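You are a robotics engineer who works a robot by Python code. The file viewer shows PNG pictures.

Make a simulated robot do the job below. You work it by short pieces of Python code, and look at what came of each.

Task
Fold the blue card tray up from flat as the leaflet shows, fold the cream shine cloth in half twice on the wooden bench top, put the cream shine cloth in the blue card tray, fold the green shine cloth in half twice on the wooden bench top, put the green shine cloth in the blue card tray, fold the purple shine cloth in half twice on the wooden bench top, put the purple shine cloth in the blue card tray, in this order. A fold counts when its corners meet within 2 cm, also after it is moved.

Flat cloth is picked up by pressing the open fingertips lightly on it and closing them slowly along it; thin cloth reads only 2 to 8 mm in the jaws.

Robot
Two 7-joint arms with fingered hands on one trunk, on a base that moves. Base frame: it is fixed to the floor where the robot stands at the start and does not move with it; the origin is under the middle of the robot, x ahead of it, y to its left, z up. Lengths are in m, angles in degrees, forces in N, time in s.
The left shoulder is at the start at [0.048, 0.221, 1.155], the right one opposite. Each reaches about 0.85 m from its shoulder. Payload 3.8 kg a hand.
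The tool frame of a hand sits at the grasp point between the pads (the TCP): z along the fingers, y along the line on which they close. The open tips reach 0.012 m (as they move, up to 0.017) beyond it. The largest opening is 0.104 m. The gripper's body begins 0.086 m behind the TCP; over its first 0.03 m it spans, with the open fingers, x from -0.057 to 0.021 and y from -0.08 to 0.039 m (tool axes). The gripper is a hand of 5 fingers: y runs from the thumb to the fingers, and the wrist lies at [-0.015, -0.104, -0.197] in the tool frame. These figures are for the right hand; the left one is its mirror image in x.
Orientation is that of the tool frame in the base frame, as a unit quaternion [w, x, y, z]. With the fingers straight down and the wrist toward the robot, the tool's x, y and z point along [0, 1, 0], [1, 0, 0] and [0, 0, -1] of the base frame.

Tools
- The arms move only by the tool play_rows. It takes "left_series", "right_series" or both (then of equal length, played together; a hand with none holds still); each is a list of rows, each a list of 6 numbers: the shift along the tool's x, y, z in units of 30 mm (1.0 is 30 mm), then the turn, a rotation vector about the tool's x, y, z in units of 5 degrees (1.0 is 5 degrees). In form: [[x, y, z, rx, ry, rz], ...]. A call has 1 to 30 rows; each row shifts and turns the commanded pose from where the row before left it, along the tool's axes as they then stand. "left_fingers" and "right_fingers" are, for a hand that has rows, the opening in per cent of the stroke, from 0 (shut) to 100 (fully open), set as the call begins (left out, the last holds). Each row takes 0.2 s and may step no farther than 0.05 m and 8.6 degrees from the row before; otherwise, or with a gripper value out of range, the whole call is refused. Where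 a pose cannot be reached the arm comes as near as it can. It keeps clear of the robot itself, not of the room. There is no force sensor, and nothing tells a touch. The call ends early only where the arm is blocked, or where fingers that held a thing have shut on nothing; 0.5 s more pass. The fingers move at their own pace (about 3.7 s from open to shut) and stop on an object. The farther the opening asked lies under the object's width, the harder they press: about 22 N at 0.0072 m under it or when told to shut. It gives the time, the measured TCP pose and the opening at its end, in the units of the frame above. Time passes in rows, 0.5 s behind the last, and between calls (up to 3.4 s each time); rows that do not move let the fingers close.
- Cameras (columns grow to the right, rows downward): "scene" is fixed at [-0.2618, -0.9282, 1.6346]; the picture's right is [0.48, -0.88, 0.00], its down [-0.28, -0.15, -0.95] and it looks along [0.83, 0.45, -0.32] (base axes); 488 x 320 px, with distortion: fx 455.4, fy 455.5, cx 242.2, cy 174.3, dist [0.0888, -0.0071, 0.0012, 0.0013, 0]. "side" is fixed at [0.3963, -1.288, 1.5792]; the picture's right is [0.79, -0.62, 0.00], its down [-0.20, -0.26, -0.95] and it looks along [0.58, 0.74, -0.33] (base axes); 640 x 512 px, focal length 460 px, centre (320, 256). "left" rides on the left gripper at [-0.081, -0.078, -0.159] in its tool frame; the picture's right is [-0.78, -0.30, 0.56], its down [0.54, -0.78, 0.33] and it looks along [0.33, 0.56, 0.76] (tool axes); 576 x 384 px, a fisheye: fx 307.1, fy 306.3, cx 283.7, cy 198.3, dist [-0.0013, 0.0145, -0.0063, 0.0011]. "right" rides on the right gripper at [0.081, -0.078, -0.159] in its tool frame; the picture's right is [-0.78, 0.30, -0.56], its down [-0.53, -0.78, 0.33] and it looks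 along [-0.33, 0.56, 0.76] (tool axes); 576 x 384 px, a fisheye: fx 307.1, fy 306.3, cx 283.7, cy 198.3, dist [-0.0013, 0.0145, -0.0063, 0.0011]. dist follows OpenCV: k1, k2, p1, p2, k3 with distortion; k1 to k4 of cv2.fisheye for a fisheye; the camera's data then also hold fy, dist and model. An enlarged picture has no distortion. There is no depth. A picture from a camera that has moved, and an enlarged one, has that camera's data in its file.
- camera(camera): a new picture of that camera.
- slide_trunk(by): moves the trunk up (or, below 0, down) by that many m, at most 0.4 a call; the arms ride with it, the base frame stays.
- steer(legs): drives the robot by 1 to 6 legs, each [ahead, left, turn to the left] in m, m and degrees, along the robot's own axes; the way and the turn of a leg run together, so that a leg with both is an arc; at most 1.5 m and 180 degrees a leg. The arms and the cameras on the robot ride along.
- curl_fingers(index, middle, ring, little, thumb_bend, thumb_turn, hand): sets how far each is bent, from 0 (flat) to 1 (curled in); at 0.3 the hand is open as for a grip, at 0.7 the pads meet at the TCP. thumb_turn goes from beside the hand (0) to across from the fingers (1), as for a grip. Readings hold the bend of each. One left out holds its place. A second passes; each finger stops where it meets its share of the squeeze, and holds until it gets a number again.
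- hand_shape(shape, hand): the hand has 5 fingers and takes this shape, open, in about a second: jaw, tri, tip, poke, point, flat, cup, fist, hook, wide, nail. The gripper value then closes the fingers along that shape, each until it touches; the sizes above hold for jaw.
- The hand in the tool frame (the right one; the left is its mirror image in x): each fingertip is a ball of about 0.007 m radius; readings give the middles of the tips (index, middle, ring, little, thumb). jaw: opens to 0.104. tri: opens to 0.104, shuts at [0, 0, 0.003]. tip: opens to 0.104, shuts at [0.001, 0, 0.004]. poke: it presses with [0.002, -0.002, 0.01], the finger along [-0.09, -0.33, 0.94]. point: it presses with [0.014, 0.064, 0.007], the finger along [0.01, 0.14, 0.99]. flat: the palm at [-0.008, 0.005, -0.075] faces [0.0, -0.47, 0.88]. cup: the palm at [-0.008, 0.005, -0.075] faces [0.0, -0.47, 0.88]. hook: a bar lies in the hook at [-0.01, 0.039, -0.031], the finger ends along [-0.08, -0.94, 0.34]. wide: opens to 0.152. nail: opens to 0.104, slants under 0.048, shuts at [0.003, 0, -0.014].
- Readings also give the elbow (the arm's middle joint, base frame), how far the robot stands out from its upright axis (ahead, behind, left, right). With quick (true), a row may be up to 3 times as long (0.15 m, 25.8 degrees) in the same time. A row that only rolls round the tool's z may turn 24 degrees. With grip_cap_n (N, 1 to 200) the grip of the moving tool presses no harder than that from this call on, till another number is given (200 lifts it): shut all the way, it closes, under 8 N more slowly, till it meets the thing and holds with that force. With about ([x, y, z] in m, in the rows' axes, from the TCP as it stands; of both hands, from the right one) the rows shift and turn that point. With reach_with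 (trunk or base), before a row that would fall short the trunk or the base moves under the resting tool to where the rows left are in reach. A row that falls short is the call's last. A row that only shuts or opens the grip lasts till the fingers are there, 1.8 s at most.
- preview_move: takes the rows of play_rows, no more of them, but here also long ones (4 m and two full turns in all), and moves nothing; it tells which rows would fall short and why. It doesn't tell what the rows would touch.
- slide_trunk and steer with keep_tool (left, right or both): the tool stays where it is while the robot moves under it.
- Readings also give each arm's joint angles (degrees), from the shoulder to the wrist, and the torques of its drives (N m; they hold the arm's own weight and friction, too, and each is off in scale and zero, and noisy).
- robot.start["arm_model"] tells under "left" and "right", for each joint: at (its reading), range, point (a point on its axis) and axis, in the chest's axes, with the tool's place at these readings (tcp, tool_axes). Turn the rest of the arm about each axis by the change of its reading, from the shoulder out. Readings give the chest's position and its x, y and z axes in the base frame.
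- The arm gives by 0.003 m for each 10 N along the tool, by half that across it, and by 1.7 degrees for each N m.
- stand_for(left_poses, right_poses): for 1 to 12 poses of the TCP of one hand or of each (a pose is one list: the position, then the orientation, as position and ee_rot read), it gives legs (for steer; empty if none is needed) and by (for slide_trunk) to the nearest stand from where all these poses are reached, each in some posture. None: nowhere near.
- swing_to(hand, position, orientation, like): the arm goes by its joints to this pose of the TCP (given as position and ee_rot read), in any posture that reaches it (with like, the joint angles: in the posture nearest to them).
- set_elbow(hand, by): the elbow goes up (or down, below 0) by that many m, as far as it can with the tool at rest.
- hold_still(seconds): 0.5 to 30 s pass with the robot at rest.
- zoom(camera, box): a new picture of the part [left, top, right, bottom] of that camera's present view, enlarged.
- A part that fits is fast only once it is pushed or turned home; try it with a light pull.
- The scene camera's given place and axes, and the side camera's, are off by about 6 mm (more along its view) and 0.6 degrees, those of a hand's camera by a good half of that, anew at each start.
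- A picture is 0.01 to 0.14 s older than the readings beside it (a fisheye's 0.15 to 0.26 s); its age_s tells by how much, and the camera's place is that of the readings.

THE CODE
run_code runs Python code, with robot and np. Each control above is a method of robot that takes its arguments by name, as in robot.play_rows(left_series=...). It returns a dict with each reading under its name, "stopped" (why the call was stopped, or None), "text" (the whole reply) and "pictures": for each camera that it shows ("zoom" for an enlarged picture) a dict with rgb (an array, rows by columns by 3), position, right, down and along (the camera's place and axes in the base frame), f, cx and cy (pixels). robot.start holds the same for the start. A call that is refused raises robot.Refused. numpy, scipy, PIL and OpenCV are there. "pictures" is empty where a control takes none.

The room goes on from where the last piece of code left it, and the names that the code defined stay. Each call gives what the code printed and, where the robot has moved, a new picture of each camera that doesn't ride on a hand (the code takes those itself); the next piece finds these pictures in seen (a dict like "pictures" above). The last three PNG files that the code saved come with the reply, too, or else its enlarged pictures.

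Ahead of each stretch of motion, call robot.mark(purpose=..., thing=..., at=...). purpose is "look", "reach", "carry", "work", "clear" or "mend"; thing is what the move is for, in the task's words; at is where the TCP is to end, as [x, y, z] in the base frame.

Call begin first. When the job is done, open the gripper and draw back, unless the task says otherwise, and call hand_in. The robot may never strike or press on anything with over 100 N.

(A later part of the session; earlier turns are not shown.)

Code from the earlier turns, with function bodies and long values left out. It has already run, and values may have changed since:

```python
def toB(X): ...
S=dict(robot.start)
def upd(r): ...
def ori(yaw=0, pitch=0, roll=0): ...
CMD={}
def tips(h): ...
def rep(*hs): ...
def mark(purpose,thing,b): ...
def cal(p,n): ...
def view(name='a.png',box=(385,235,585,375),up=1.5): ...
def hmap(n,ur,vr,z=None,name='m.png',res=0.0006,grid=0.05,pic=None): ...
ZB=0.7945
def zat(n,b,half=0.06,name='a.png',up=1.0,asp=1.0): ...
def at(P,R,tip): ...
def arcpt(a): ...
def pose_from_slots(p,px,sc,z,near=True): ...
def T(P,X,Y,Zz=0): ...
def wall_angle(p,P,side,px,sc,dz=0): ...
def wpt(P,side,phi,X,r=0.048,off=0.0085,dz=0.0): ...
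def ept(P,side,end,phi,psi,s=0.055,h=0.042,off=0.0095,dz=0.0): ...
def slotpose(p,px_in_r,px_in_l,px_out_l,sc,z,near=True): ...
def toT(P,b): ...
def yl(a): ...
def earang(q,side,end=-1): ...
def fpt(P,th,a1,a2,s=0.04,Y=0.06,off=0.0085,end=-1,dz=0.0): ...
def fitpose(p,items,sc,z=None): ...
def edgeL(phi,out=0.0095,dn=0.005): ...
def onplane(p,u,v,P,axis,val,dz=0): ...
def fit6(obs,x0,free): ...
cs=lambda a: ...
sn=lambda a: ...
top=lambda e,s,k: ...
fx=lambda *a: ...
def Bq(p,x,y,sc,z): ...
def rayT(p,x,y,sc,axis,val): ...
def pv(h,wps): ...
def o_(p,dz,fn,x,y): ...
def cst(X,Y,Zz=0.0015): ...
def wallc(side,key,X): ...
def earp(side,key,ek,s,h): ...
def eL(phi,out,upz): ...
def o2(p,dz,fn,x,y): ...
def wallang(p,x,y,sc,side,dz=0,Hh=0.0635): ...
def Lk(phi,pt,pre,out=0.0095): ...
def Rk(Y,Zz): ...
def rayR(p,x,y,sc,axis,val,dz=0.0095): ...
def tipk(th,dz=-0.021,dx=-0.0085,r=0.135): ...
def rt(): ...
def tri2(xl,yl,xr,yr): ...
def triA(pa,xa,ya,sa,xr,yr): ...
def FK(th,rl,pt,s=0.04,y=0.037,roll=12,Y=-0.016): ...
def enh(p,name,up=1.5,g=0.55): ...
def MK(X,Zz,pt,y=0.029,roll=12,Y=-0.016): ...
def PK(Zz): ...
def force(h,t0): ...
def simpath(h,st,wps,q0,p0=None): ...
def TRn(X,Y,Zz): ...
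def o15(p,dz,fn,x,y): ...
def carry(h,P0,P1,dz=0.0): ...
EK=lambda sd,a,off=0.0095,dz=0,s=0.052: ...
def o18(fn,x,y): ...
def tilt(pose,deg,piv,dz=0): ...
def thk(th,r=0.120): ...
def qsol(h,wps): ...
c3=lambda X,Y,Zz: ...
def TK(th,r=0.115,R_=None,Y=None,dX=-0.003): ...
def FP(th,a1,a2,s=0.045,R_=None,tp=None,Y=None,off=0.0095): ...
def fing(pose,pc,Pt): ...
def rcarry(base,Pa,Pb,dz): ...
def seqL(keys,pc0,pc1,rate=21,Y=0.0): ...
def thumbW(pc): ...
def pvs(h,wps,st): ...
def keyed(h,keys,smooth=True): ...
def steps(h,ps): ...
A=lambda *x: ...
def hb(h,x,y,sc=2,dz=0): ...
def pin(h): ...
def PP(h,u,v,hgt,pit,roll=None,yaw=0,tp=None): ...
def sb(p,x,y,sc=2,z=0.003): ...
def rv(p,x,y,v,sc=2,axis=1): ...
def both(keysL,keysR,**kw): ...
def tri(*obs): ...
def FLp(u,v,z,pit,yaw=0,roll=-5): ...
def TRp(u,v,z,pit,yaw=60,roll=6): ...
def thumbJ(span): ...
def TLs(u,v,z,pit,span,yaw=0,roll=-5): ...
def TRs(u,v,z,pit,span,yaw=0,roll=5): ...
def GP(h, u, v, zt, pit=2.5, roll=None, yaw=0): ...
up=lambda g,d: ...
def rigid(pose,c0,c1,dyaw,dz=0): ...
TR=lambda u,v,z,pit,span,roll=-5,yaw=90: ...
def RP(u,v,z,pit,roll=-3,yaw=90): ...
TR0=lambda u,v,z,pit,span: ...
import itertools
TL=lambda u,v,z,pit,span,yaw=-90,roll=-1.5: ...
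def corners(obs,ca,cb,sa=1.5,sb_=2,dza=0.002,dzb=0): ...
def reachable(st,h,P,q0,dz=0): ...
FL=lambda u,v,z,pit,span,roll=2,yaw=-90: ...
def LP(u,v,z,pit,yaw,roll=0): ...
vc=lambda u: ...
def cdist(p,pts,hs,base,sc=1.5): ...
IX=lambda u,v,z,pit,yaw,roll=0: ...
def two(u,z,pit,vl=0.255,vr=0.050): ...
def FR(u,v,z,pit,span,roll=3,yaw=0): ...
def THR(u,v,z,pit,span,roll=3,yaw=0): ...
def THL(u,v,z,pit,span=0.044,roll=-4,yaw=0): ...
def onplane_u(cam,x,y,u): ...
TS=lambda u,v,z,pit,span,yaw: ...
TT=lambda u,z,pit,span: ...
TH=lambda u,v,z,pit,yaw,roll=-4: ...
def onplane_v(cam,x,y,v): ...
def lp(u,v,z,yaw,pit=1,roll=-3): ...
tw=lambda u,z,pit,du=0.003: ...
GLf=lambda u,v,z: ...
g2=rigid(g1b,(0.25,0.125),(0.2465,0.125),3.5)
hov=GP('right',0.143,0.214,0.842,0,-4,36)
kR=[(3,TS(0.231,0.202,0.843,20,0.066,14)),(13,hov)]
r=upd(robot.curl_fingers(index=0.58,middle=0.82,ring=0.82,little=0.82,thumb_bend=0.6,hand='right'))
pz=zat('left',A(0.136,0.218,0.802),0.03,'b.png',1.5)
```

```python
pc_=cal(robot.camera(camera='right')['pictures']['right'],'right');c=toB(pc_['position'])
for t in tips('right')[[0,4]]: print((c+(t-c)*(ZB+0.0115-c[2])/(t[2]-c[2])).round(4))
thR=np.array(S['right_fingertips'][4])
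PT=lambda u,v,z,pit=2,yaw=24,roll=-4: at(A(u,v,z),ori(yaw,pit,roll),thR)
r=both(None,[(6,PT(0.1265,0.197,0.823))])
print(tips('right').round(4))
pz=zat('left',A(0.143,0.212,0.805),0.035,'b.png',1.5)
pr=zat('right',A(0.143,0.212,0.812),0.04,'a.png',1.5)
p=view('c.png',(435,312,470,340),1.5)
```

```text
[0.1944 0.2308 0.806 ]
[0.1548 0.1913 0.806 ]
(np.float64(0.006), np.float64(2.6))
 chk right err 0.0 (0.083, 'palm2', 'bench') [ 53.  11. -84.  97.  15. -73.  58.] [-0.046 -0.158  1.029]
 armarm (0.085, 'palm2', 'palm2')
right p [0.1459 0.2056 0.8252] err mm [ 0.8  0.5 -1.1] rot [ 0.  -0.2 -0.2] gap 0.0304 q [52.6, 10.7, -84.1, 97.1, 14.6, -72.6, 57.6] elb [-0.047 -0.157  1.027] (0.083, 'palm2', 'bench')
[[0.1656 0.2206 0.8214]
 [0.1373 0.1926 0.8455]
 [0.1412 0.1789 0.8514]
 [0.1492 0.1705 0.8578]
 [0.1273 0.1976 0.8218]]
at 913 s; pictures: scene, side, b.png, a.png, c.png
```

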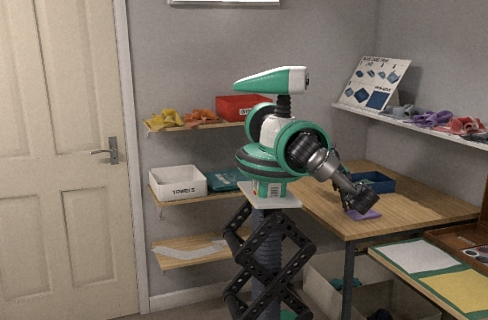

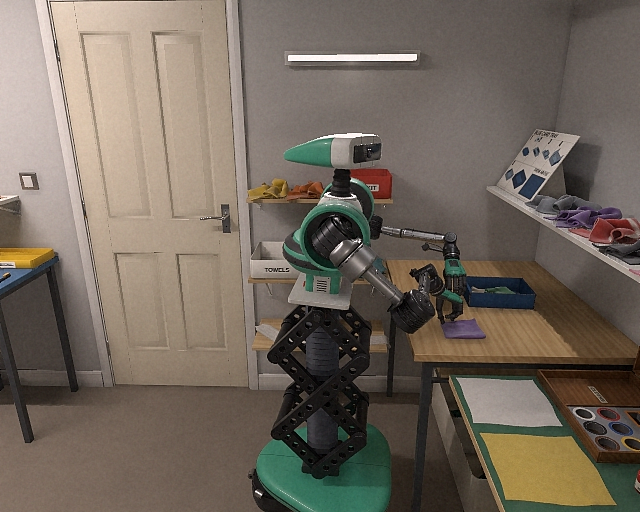

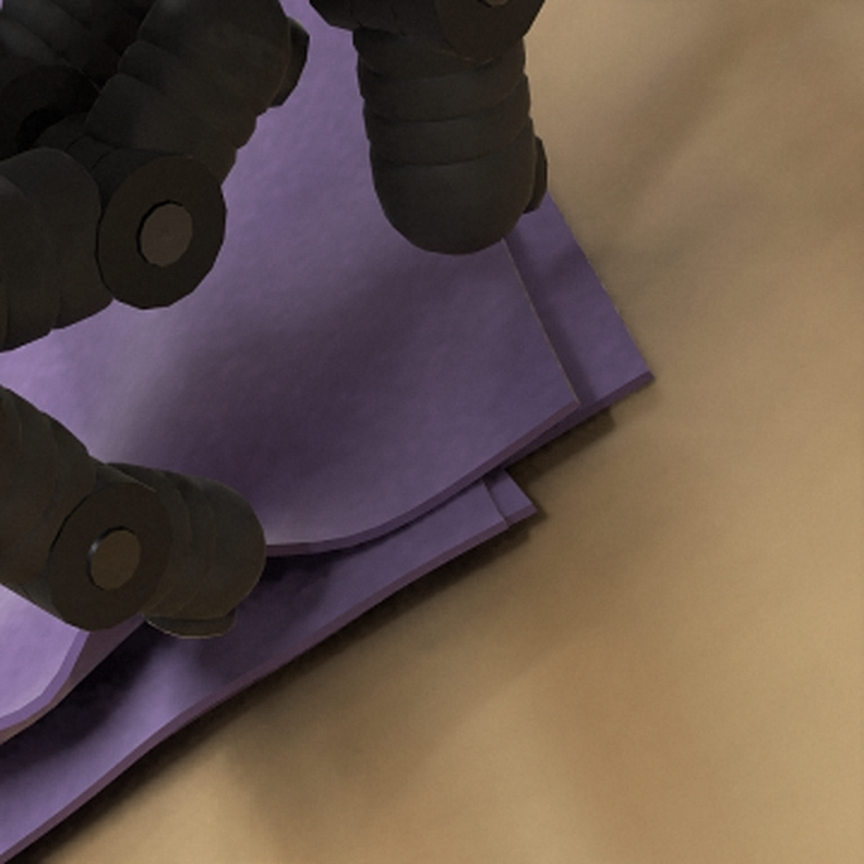

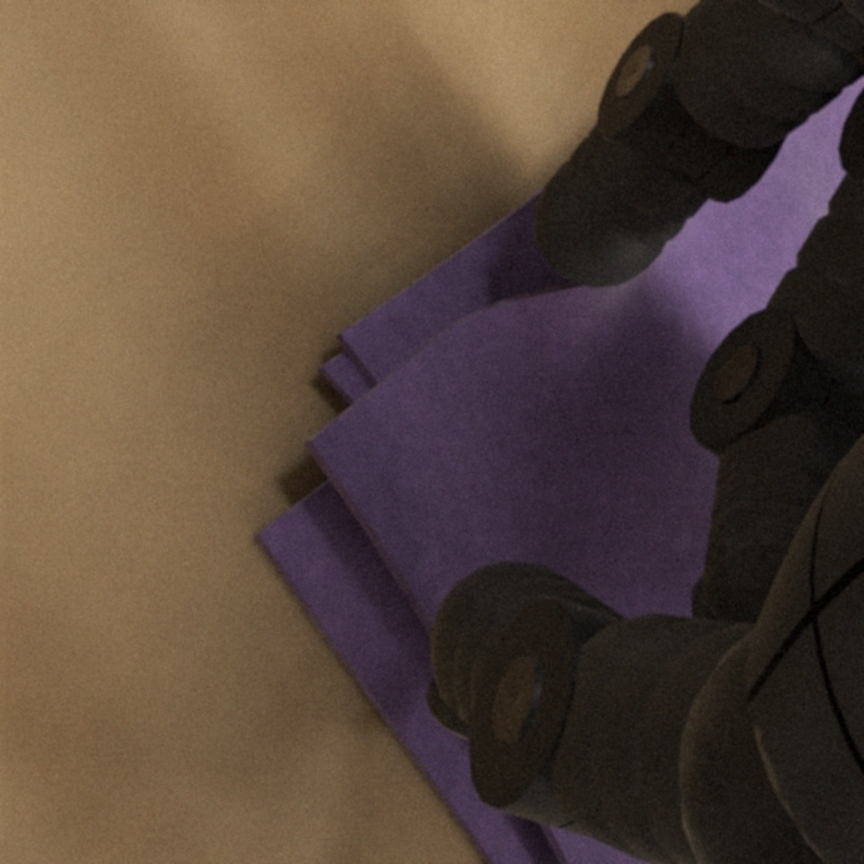

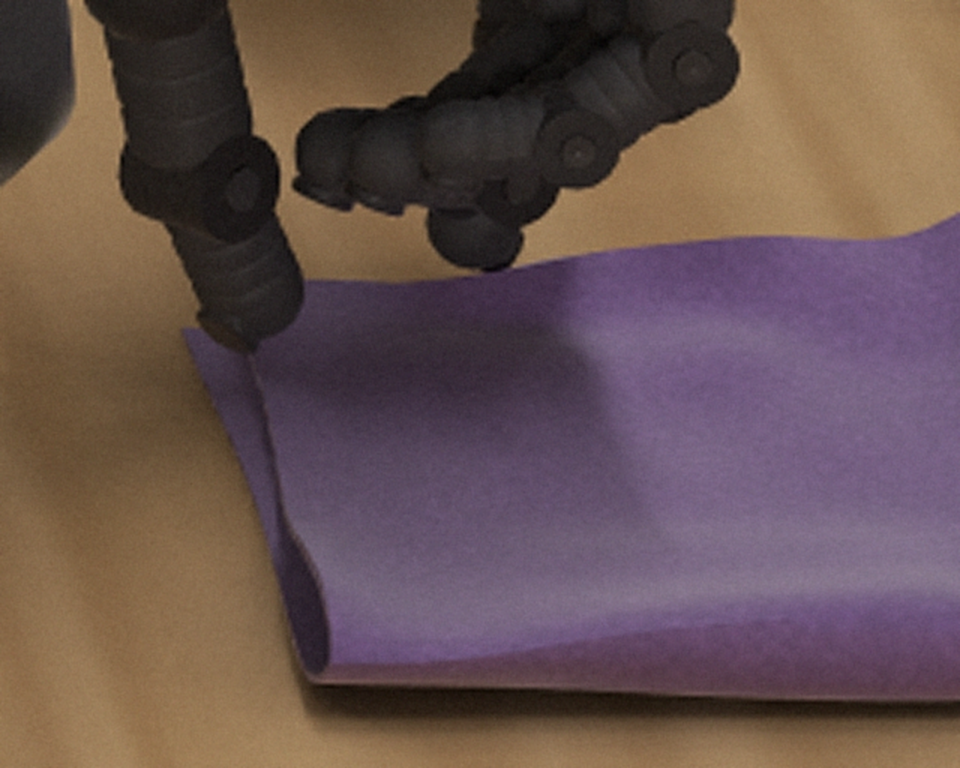

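```python
pp=PT(0.1265,0.1945,0.8118)
r=both(None,[(5,pp)])
print(tips('right').round(4))
pz=zat('left',A(0.143,0.212,0.805),0.035,'b.png',1.5)
pr=zat('right',A(0.143,0.212,0.812),0.04,'a.png',1.5)
```

```text
(np.float64(0.003), np.float64(0.0))
 chk right err 0.0 (0.072, 'palm2', 'bench') [ 52.  11. -85.  96.  14. -71.  58.] [-0.05  -0.159  1.025]
 armarm (0.099, 'palm2', 'palm2')
right p [0.1451 0.2035 0.8175] err mm [-0.1  0.9  2.4] rot [ 0.3 -0.2 -0.2] gap 0.0304 q [51.8, 11.1, -84.4, 96.5, 13.7, -71.4, 57.8] elb [-0.051 -0.159  1.025] (0.074, 'palm2', 'bench')
[[0.1647 0.2186 0.8138]
 [0.1365 0.1905 0.8377]
 [0.1403 0.1767 0.8436]
 [0.1483 0.1683 0.85  ]
 [0.1264 0.1955 0.8141]]
at 914 s; pictures: scene, side, b.png, a.png
```

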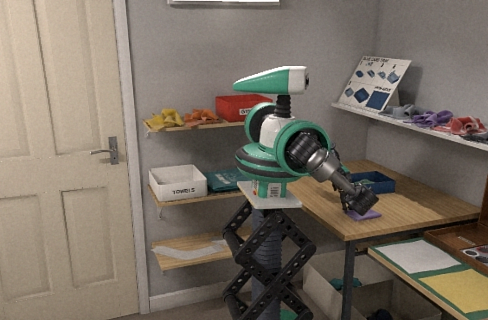

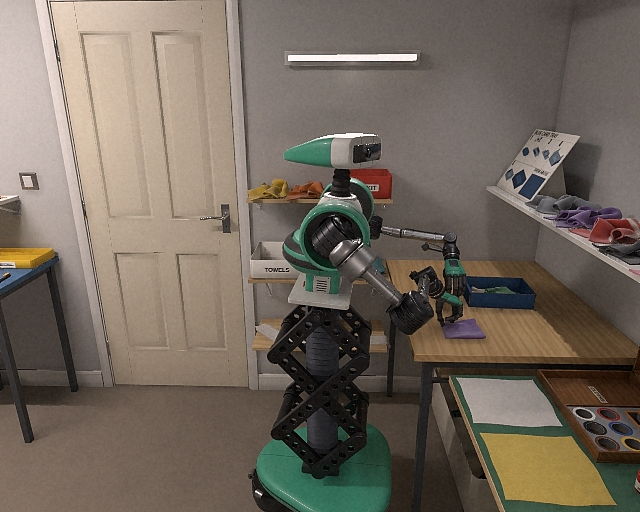

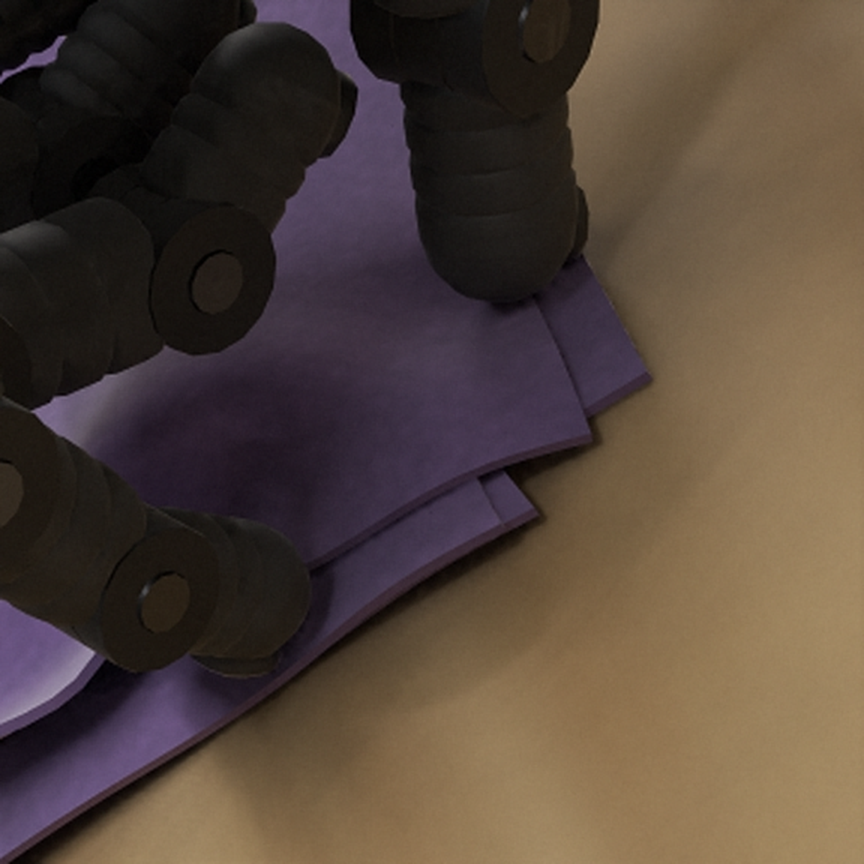

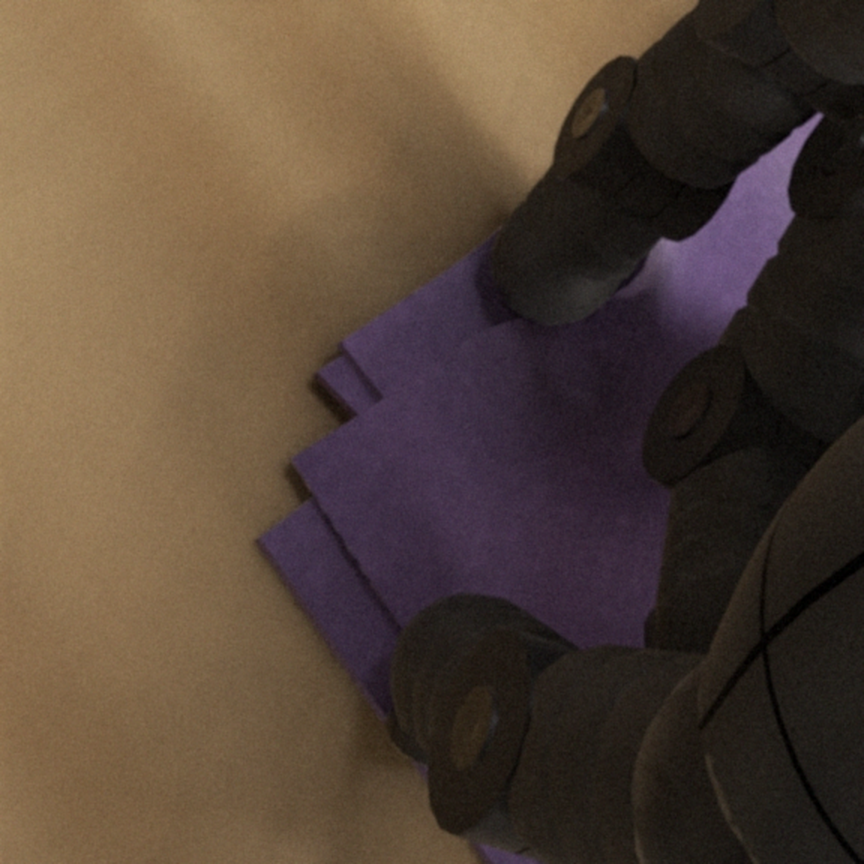

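```python
r=upd(robot.curl_fingers(index=0.65,hand='right'));print(r['stopped'],S['right_bend'])
print(tips('right').round(4));rep('right')
pz=zat('left',A(0.143,0.212,0.805),0.035,'b.png',1.5)
pr=zat('right',A(0.143,0.212,0.812),0.04,'a.png',1.5)
```

```text
None [0.64, 0.82, 0.82, 0.82, 0.6, 1.0]
[[0.1582 0.216  0.8137]
 [0.1374 0.1908 0.8376]
 [0.1412 0.177  0.8435]
 [0.1492 0.1686 0.8499]
 [0.1274 0.1958 0.8139]]
right p [0.146  0.2038 0.8174] err mm [0.9 1.2 2.3] rot [ 0.2 -0.3 -0.2] gap 0.0215 q [51.8, 11.1, -84.4, 96.5, 13.6, -71.3, 57.8] elb [-0.05  -0.159  1.024] (0.074, 'palm2', 'bench')
at 915 s; pictures: scene, side, b.png, a.png
```

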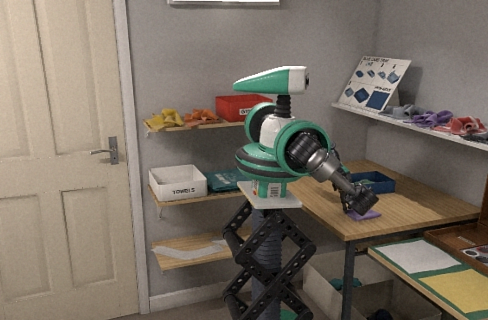

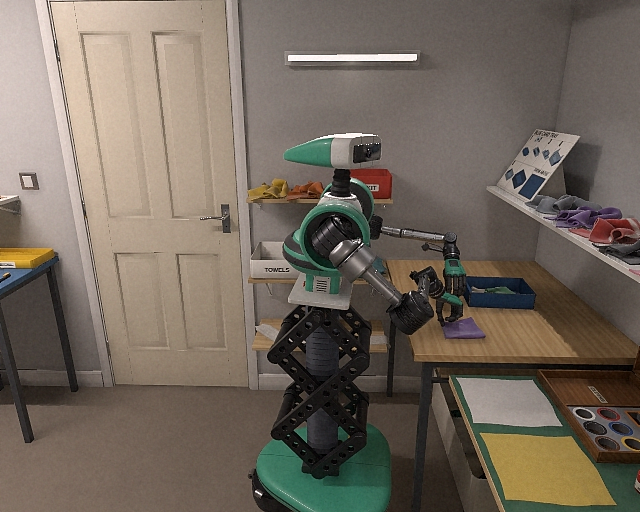

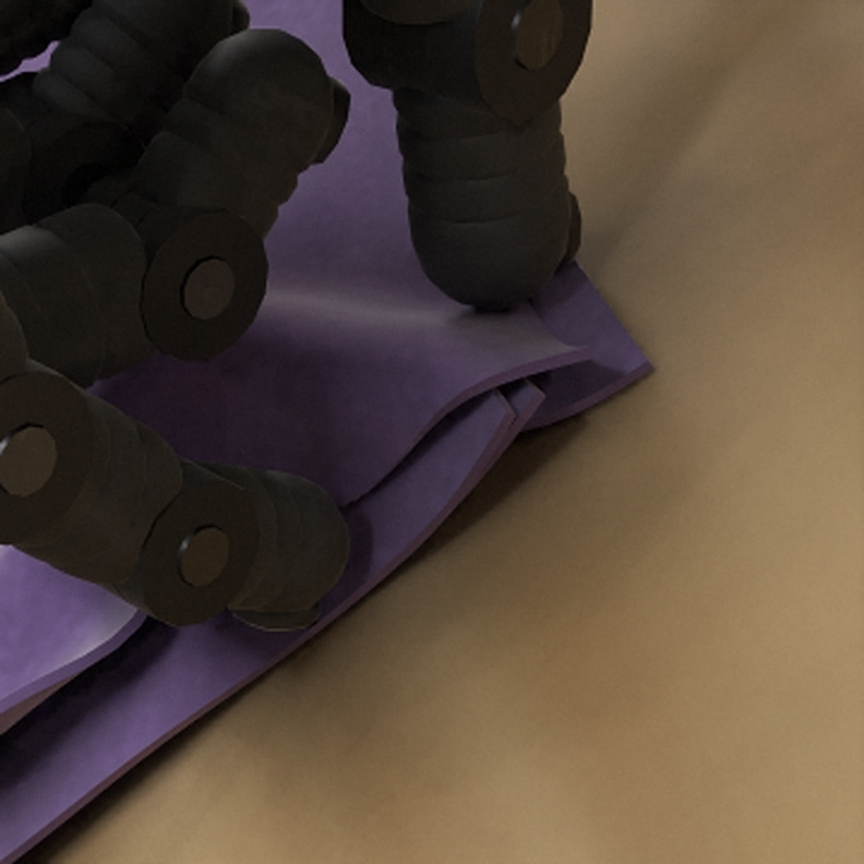

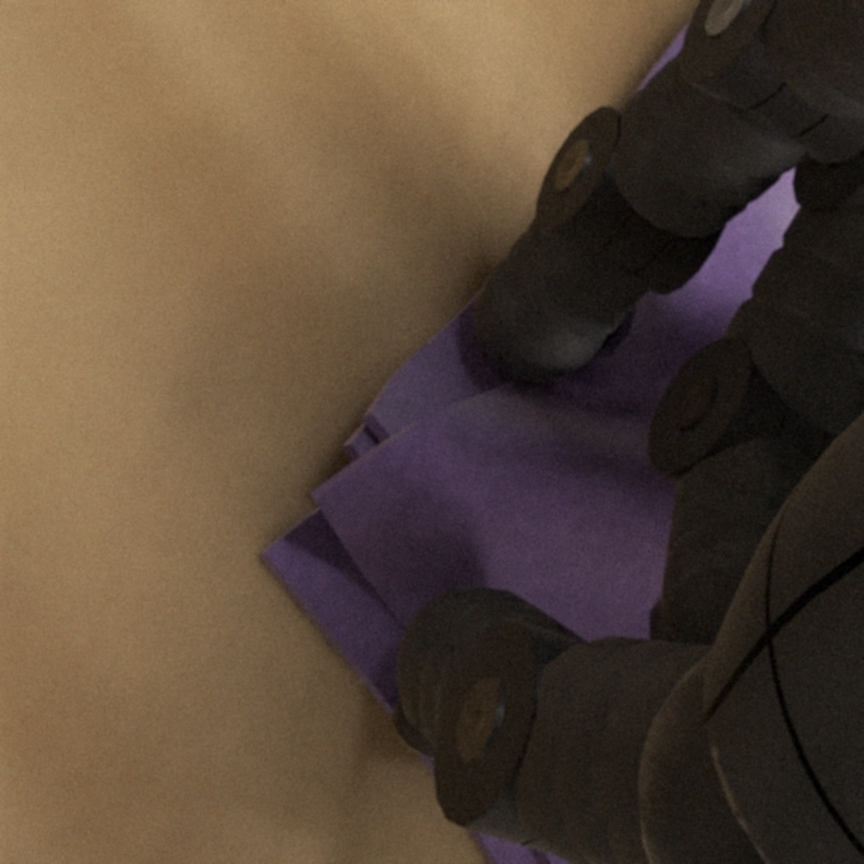

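```python
ixR=np.array(S['right_fingertips'][0]);pi_=CMD['right'][0]+CMD['right'][1]@ixR
PI=lambda dz,pit: at(pi_+[0,0,dz],ori(24,pit,-4),ixR)
r=both(None,[(4,PI(0.001,-11)),(8,PI(0.024,-11))])
print(tips('right').round(4))
pz=zat('left',A(0.135,0.215,0.803),0.025,'b.png',1.5)
pr=zat('right',A(0.135,0.215,0.81),0.025,'a.png',1.5)
p=view('c.png',(435,300,500,352),1.5)
```

```text
(np.float64(0.0073), np.float64(4.3))
 chk right err 0.0001 (0.072, 'palm2', 'bench') [ 57.   5. -79.  90.  31. -81.  49.] [-0.029 -0.132  1.046]
 armarm (0.086, 'palm2', 'palm2')
right p [0.1465 0.203  0.8416] err mm [ 0.2 -0.  -1. ] rot [-0.  -0.1 -0. ] gap 0.0195 q [57.0, 5.6, -79.6, 89.8, 30.7, -80.4, 48.8] elb [-0.028 -0.133  1.046] (0.096, 'palm2', 'bench')
[[0.1547 0.2128 0.8346]
 [0.1425 0.1921 0.8643]
 [0.1476 0.179  0.8706]
 [0.1569 0.1712 0.8759]
 [0.1277 0.1949 0.8429]]
at 917 s; pictures: scene, side, b.png, a.png, c.png
```

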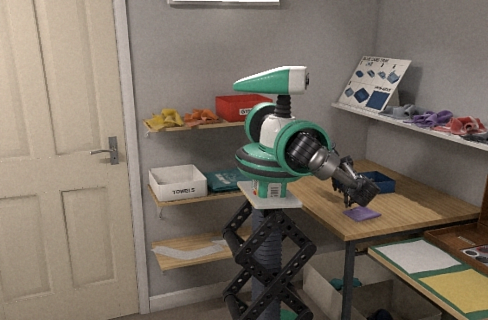

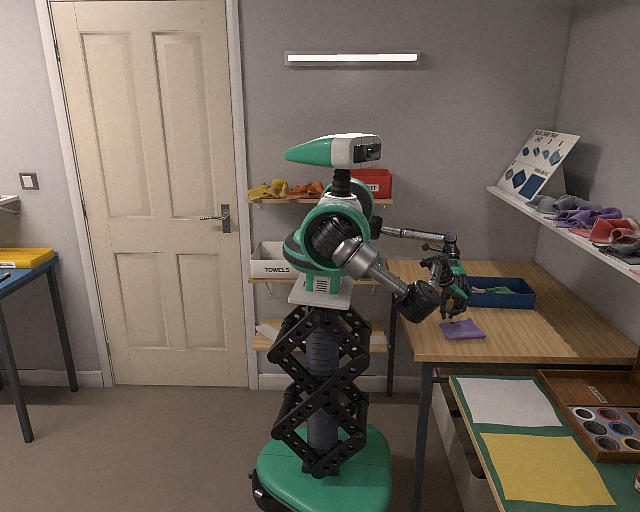

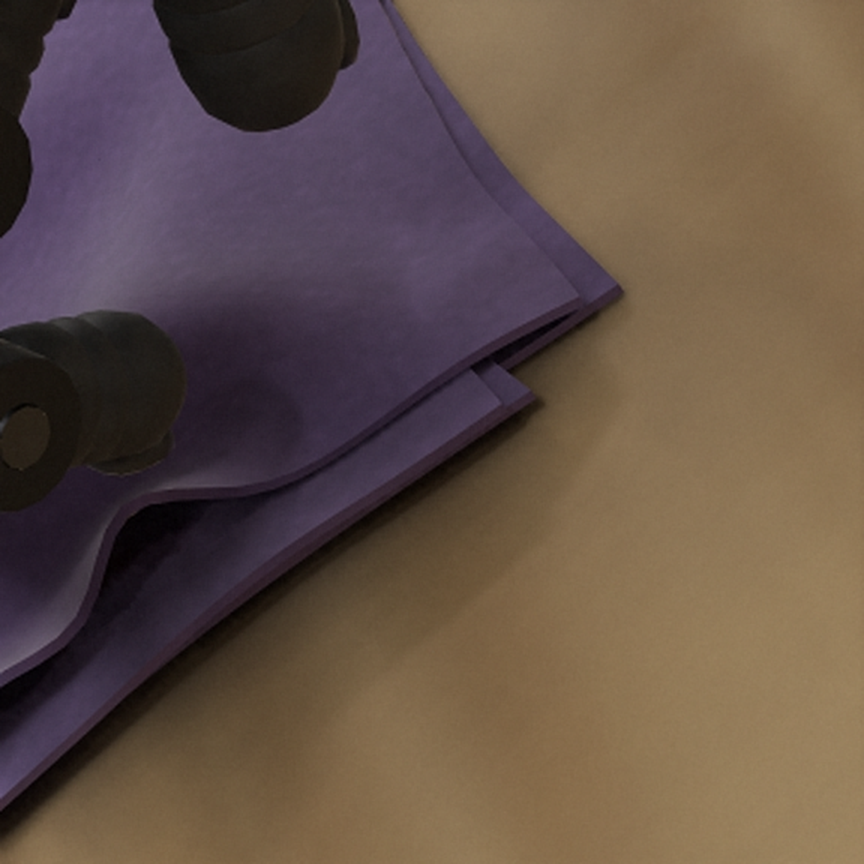

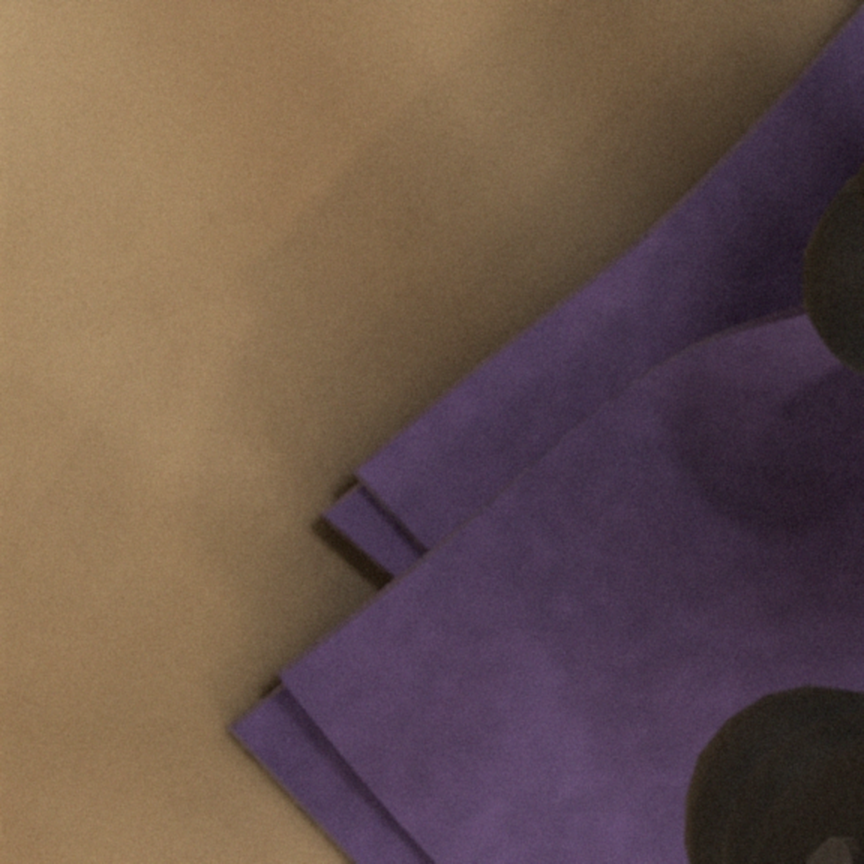

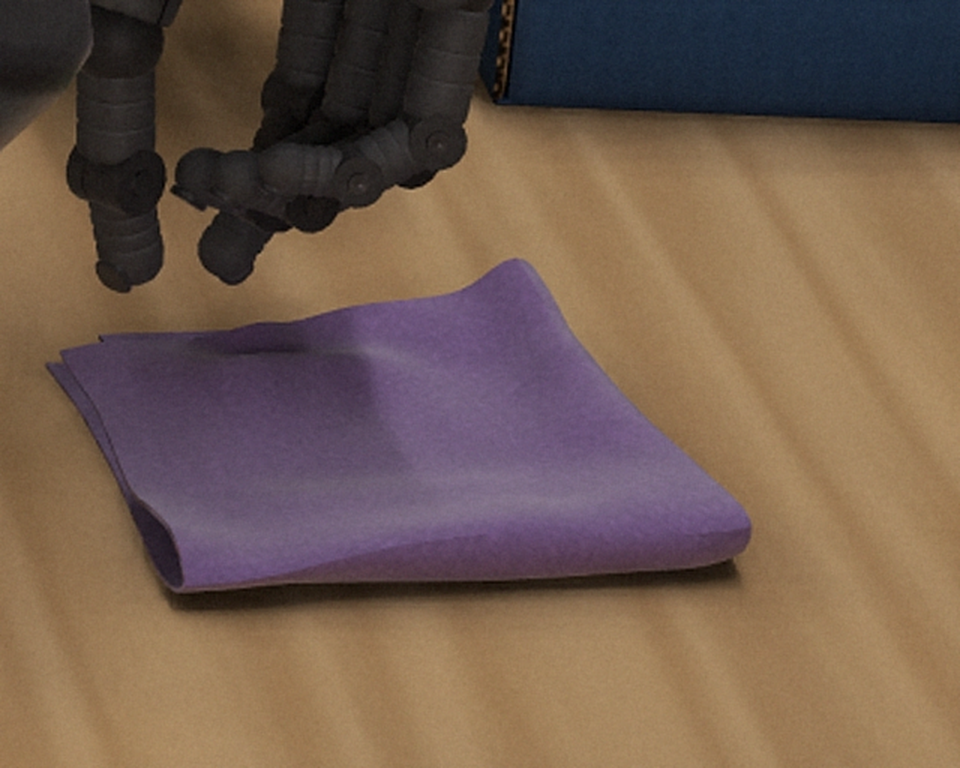

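```python
def quad(pa,pb,pts,da=0.002,db=0.008,sc=1.5):
    C={k:tri((pa,a[0]/sc,a[1]/sc,da),(pb,b[0]/sc,b[1]/sc,db)) for k,(a,b) in pts.items()}
    for k in C: print(k,C[k])
    print({a+b:round(float(np.linalg.norm(C[a]-C[b])),4) for a,b in itertools.combinations(C,2)});return C
Cq=quad(pz,pr,{'RB':((580,297),(281,677)),'RT':((502,404),(356,473)),'LT':((538,395),(322,514)),'LB':((622,287),(231,727))})
cdist(pz,{'RB':(580,297),'RT':(502,404),'LT':(538,395),'LB':(622,287)},[0.004,0.005,0.0027,0.0],0.8009)
hmap('right',(0.09,0.29),(0.07,0.27),ZB+0.013,'m3.png',0.0003,0.01)
pf=zat('left',A(0.225,0.215,0.808),0.045,'a.png',1.5)
```

```text
RB [0.117  0.2077 0.7989]
RT [0.1281 0.2151 0.7996]
LT [0.1253 0.2138 0.7971]
LB [0.1134 0.2064 0.7959]
{'RBRT': 0.0134, 'RBLT': 0.0105, 'RBLB': 0.0049, 'RTLT': 0.004, 'RTLB': 0.0175, 'LTLB': 0.0141}
RB [0.116  0.2132 0.8049]
RT [0.1268 0.2209 0.8059]
LT [0.1238 0.22   0.8036]
LB [0.1125 0.2106 0.8009]
{'RBRT': (0.0133, 0.0133), 'RBLT': (0.0104, 0.0104), 'RBLB': (0.0059, 0.0044), 'RTLT': (0.0039, 0.0031), 'RTLB': (0.0184, 0.0177), 'LTLB': (0.015, 0.0148)}
at 917 s; pictures: m3.png, a.png
```

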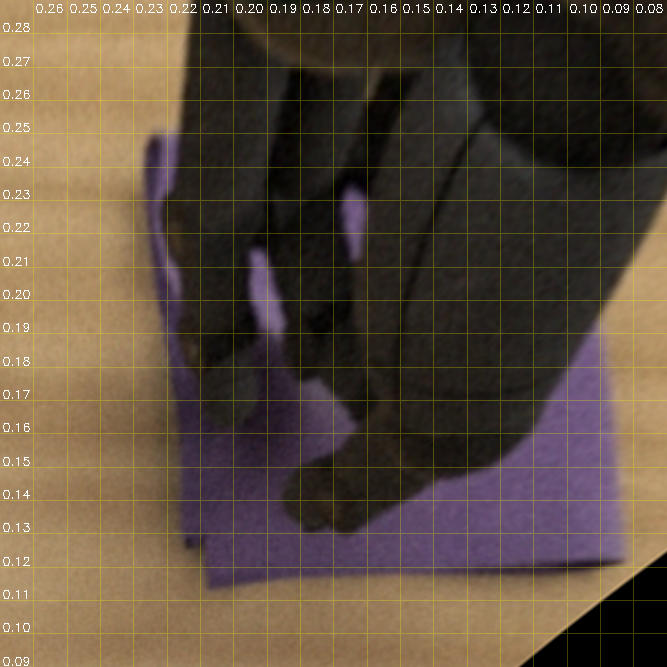

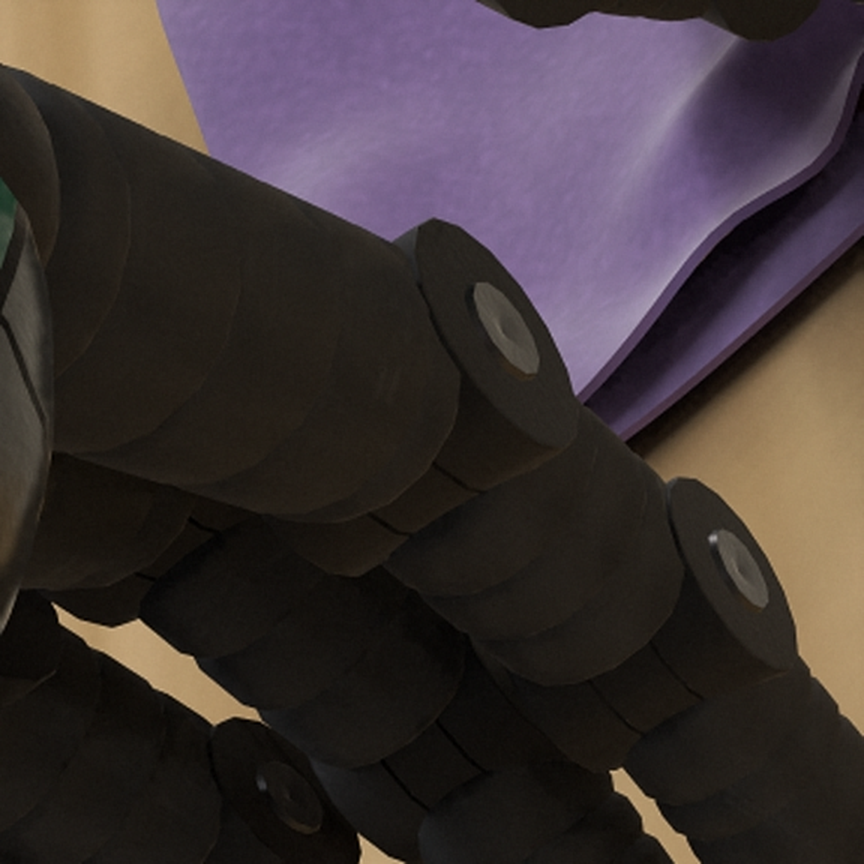

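```python
r=upd(robot.curl_fingers(index=0.58,hand='right'))
pp=PT(0.1180,0.1895,0.8120,2,22.5)
r=both(None,[(4,up(pp,0.011)),(8,pp)])
print(tips('right').round(4))
pz=zat('left',A(0.135,0.205,0.805),0.035,'b.png',1.5)
pr=zat('right',A(0.135,0.205,0.812),0.04,'a.png',1.5)
```

```text
(np.float64(0.0058), np.float64(4.4))
 chk right err 0.0 (0.072, 'palm2', 'bench') [ 52.  12. -85.  99.  13. -73.  60.] [-0.052 -0.164  1.024]
 armarm (0.091, 'palm2', 'palm2')
right p [0.1372 0.1978 0.8172] err mm [0.3 0.8 1.9] rot [ 0.1 -0.2 -0.2] gap 0.03 q [52.3, 12.1, -85.8, 98.6, 13.1, -73.1, 60.7] elb [-0.05  -0.164  1.026] (0.074, 'palm2', 'bench')
[[0.1579 0.2125 0.8132]
 [0.1282 0.1851 0.8374]
 [0.1317 0.1713 0.8434]
 [0.1395 0.1627 0.8498]
 [0.1183 0.1903 0.8138]]
at 920 s; pictures: scene, side, b.png, a.png
```

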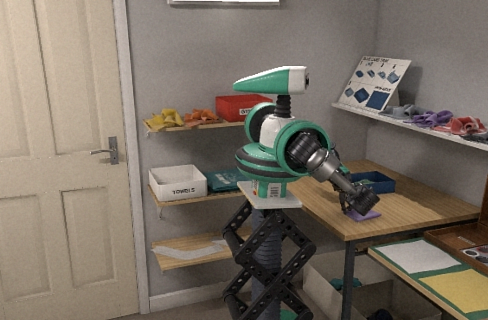

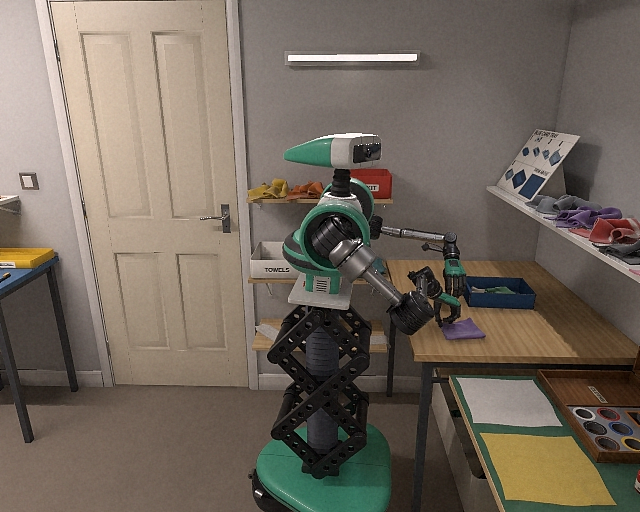

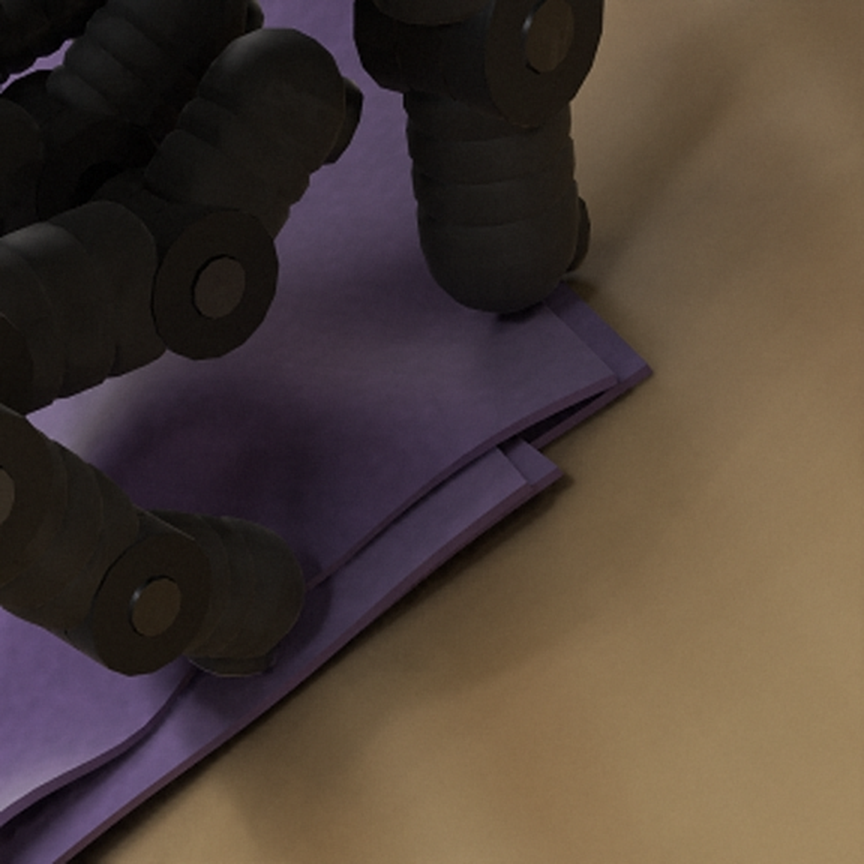

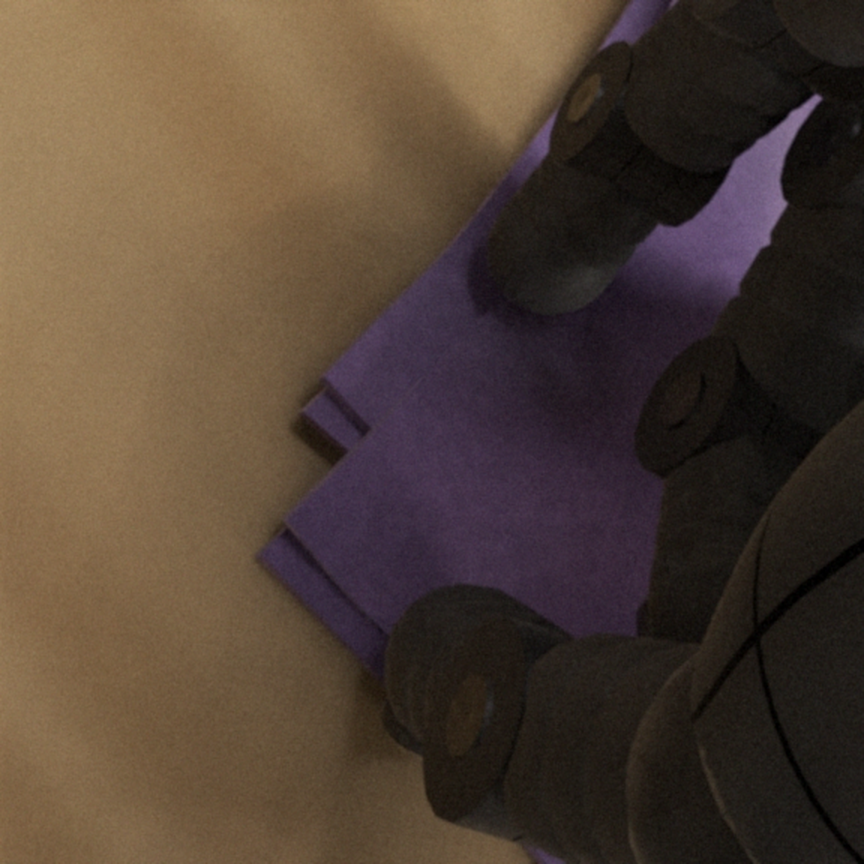

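```python
pp=PT(0.1180,0.1895,0.8120,1.6,26.5)
r=both(None,[(2,PT(0.1180,0.1895,0.8122,8,22.5)),(4,PT(0.1180,0.1895,0.8122,8,26.5)),(7,pp)])
print(tips('right').round(4))
pz=zat('left',A(0.135,0.205,0.805),0.035,'a.png',1.5)
r=upd(robot.curl_fingers(index=0.645,hand='right'));print(r['stopped'],S['right_bend'])
print(tips('right').round(4));rep('right')
pz=zat('left',A(0.135,0.205,0.805),0.035,'b.png',1.5)
pr=zat('right',A(0.135,0.205,0.812),0.04,'c.png',1.5)
```

```text
(np.float64(0.0013), np.float64(3.4))
 chk right err 0.0 (0.072, 'palm2', 'bench') [ 54.  13. -87.  99.  16. -70.  57.] [-0.047 -0.169  1.031]
 armarm (0.108, 'palm2', 'palm2')
right p [0.1364 0.199  0.8169] err mm [0.1 0.6 1.7] rot [0.  0.  0.1] gap 0.03 q [53.2, 13.0, -86.0, 98.8, 15.9, -70.4, 56.8] elb [-0.048 -0.168  1.03 ] (0.074, 'palm2', 'bench')
[[0.1559 0.2152 0.8127]
 [0.1286 0.1858 0.8373]
 [0.1332 0.1723 0.8432]
 [0.1417 0.1643 0.8496]
 [0.1185 0.19   0.8134]]
None [0.62, 0.82, 0.82, 0.82, 0.6, 1.0]
[[0.1502 0.2123 0.8128]
 [0.1295 0.1861 0.8381]
 [0.1341 0.1725 0.844 ]
 [0.1425 0.1646 0.8504]
 [0.1191 0.1905 0.8138]]
right p [0.1374 0.1994 0.8178] err mm [1.1 1.  2.6] rot [ 0.2 -0.3  0.1] gap 0.0234 q [53.1, 13.1, -86.0, 98.9, 15.5, -70.2, 56.9] elb [-0.049 -0.169  1.03 ] (0.074, 'palm2', 'bench')
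at 923 s; pictures: scene, side, a.png, b.png, c.png
```

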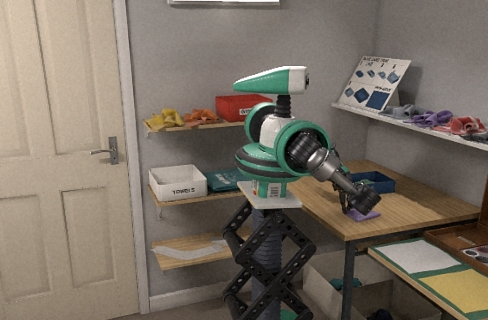

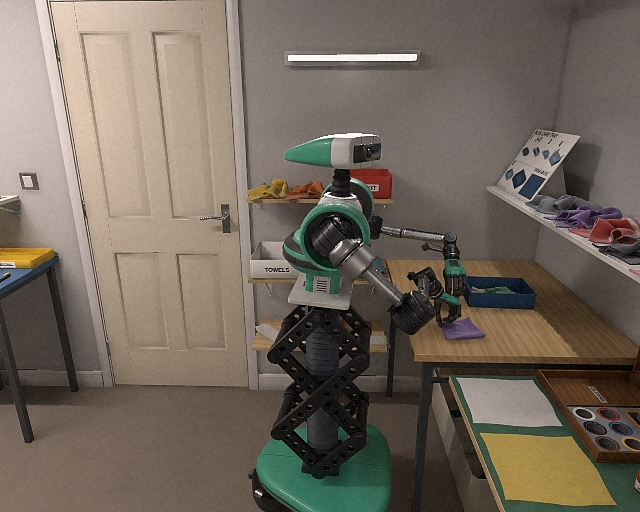

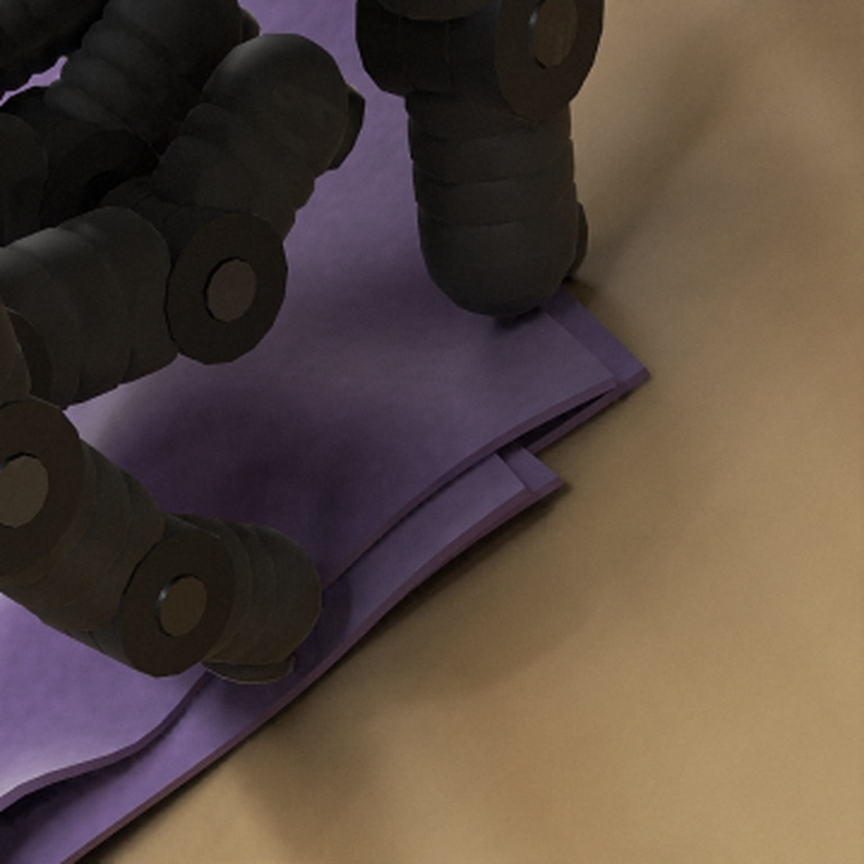

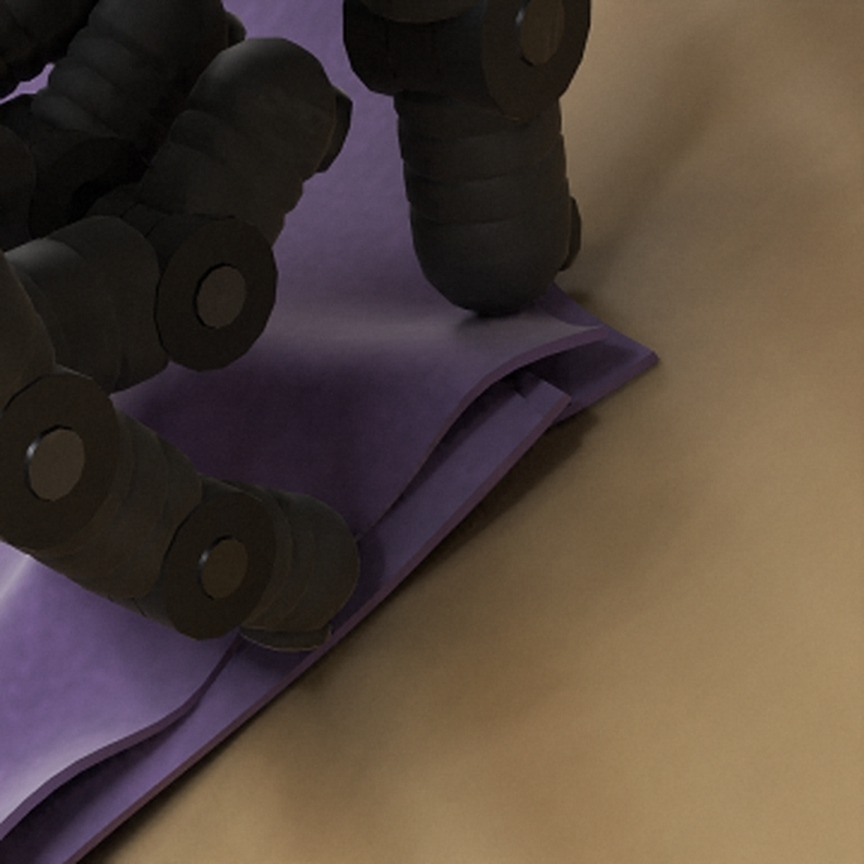

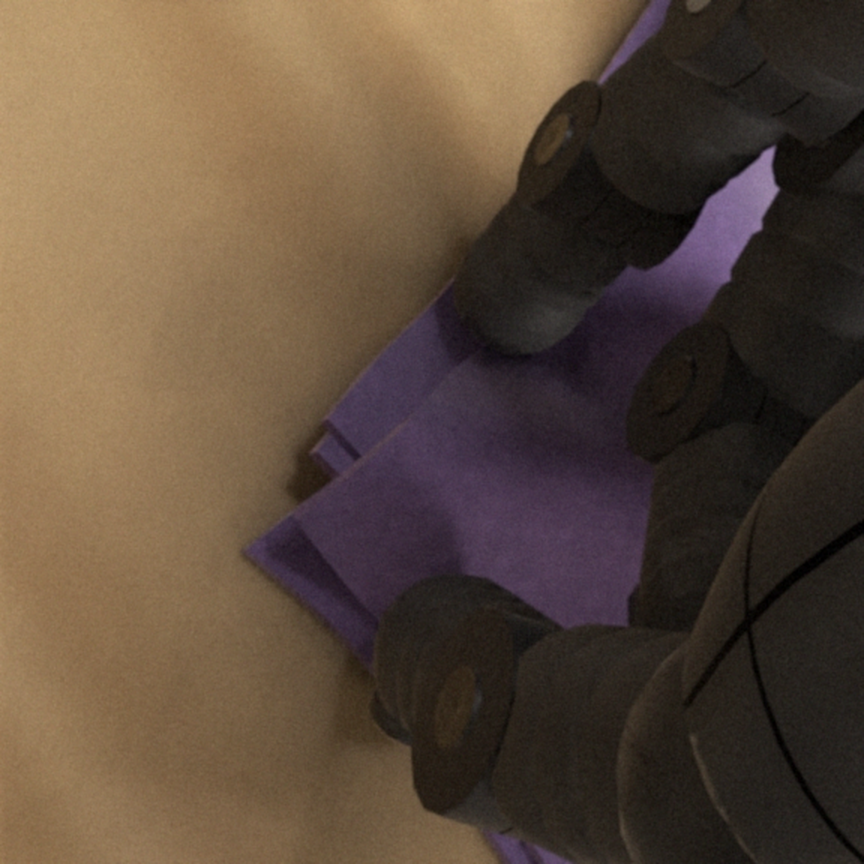

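```python
mark('clear','purple shine cloth',up(pp,0.028)[0])
r=both(None,[(5,up(pp,0.028))])
pz=zat('left',A(0.122,0.208,0.803),0.025,'b.png',1.5)
pr=zat('right',A(0.122,0.208,0.81),0.025,'a.png',1.5)
p=view('c.png',(435,300,500,352),1.5)
```

```text
(np.float64(0.0073), np.float64(0.0))
 chk right err 0.0001 (0.076, 'palm2', 'bench') [ 55.  13. -84. 102.  18. -74.  56.] [-0.043 -0.171  1.037]
 armarm (0.105, 'palm2', 'palm2')
right p [0.1366 0.1986 0.8424] err mm [ 0.4  0.2 -0.8] rot [-0.1  0.1  0.1] gap 0.0211 q [55.5, 13.3, -85.1, 101.7, 18.4, -73.3, 56.5] elb [-0.041 -0.171  1.04 ] (0.1, 'palm2', 'bench')
at 924 s; pictures: scene, side, b.png, a.png, c.png
```

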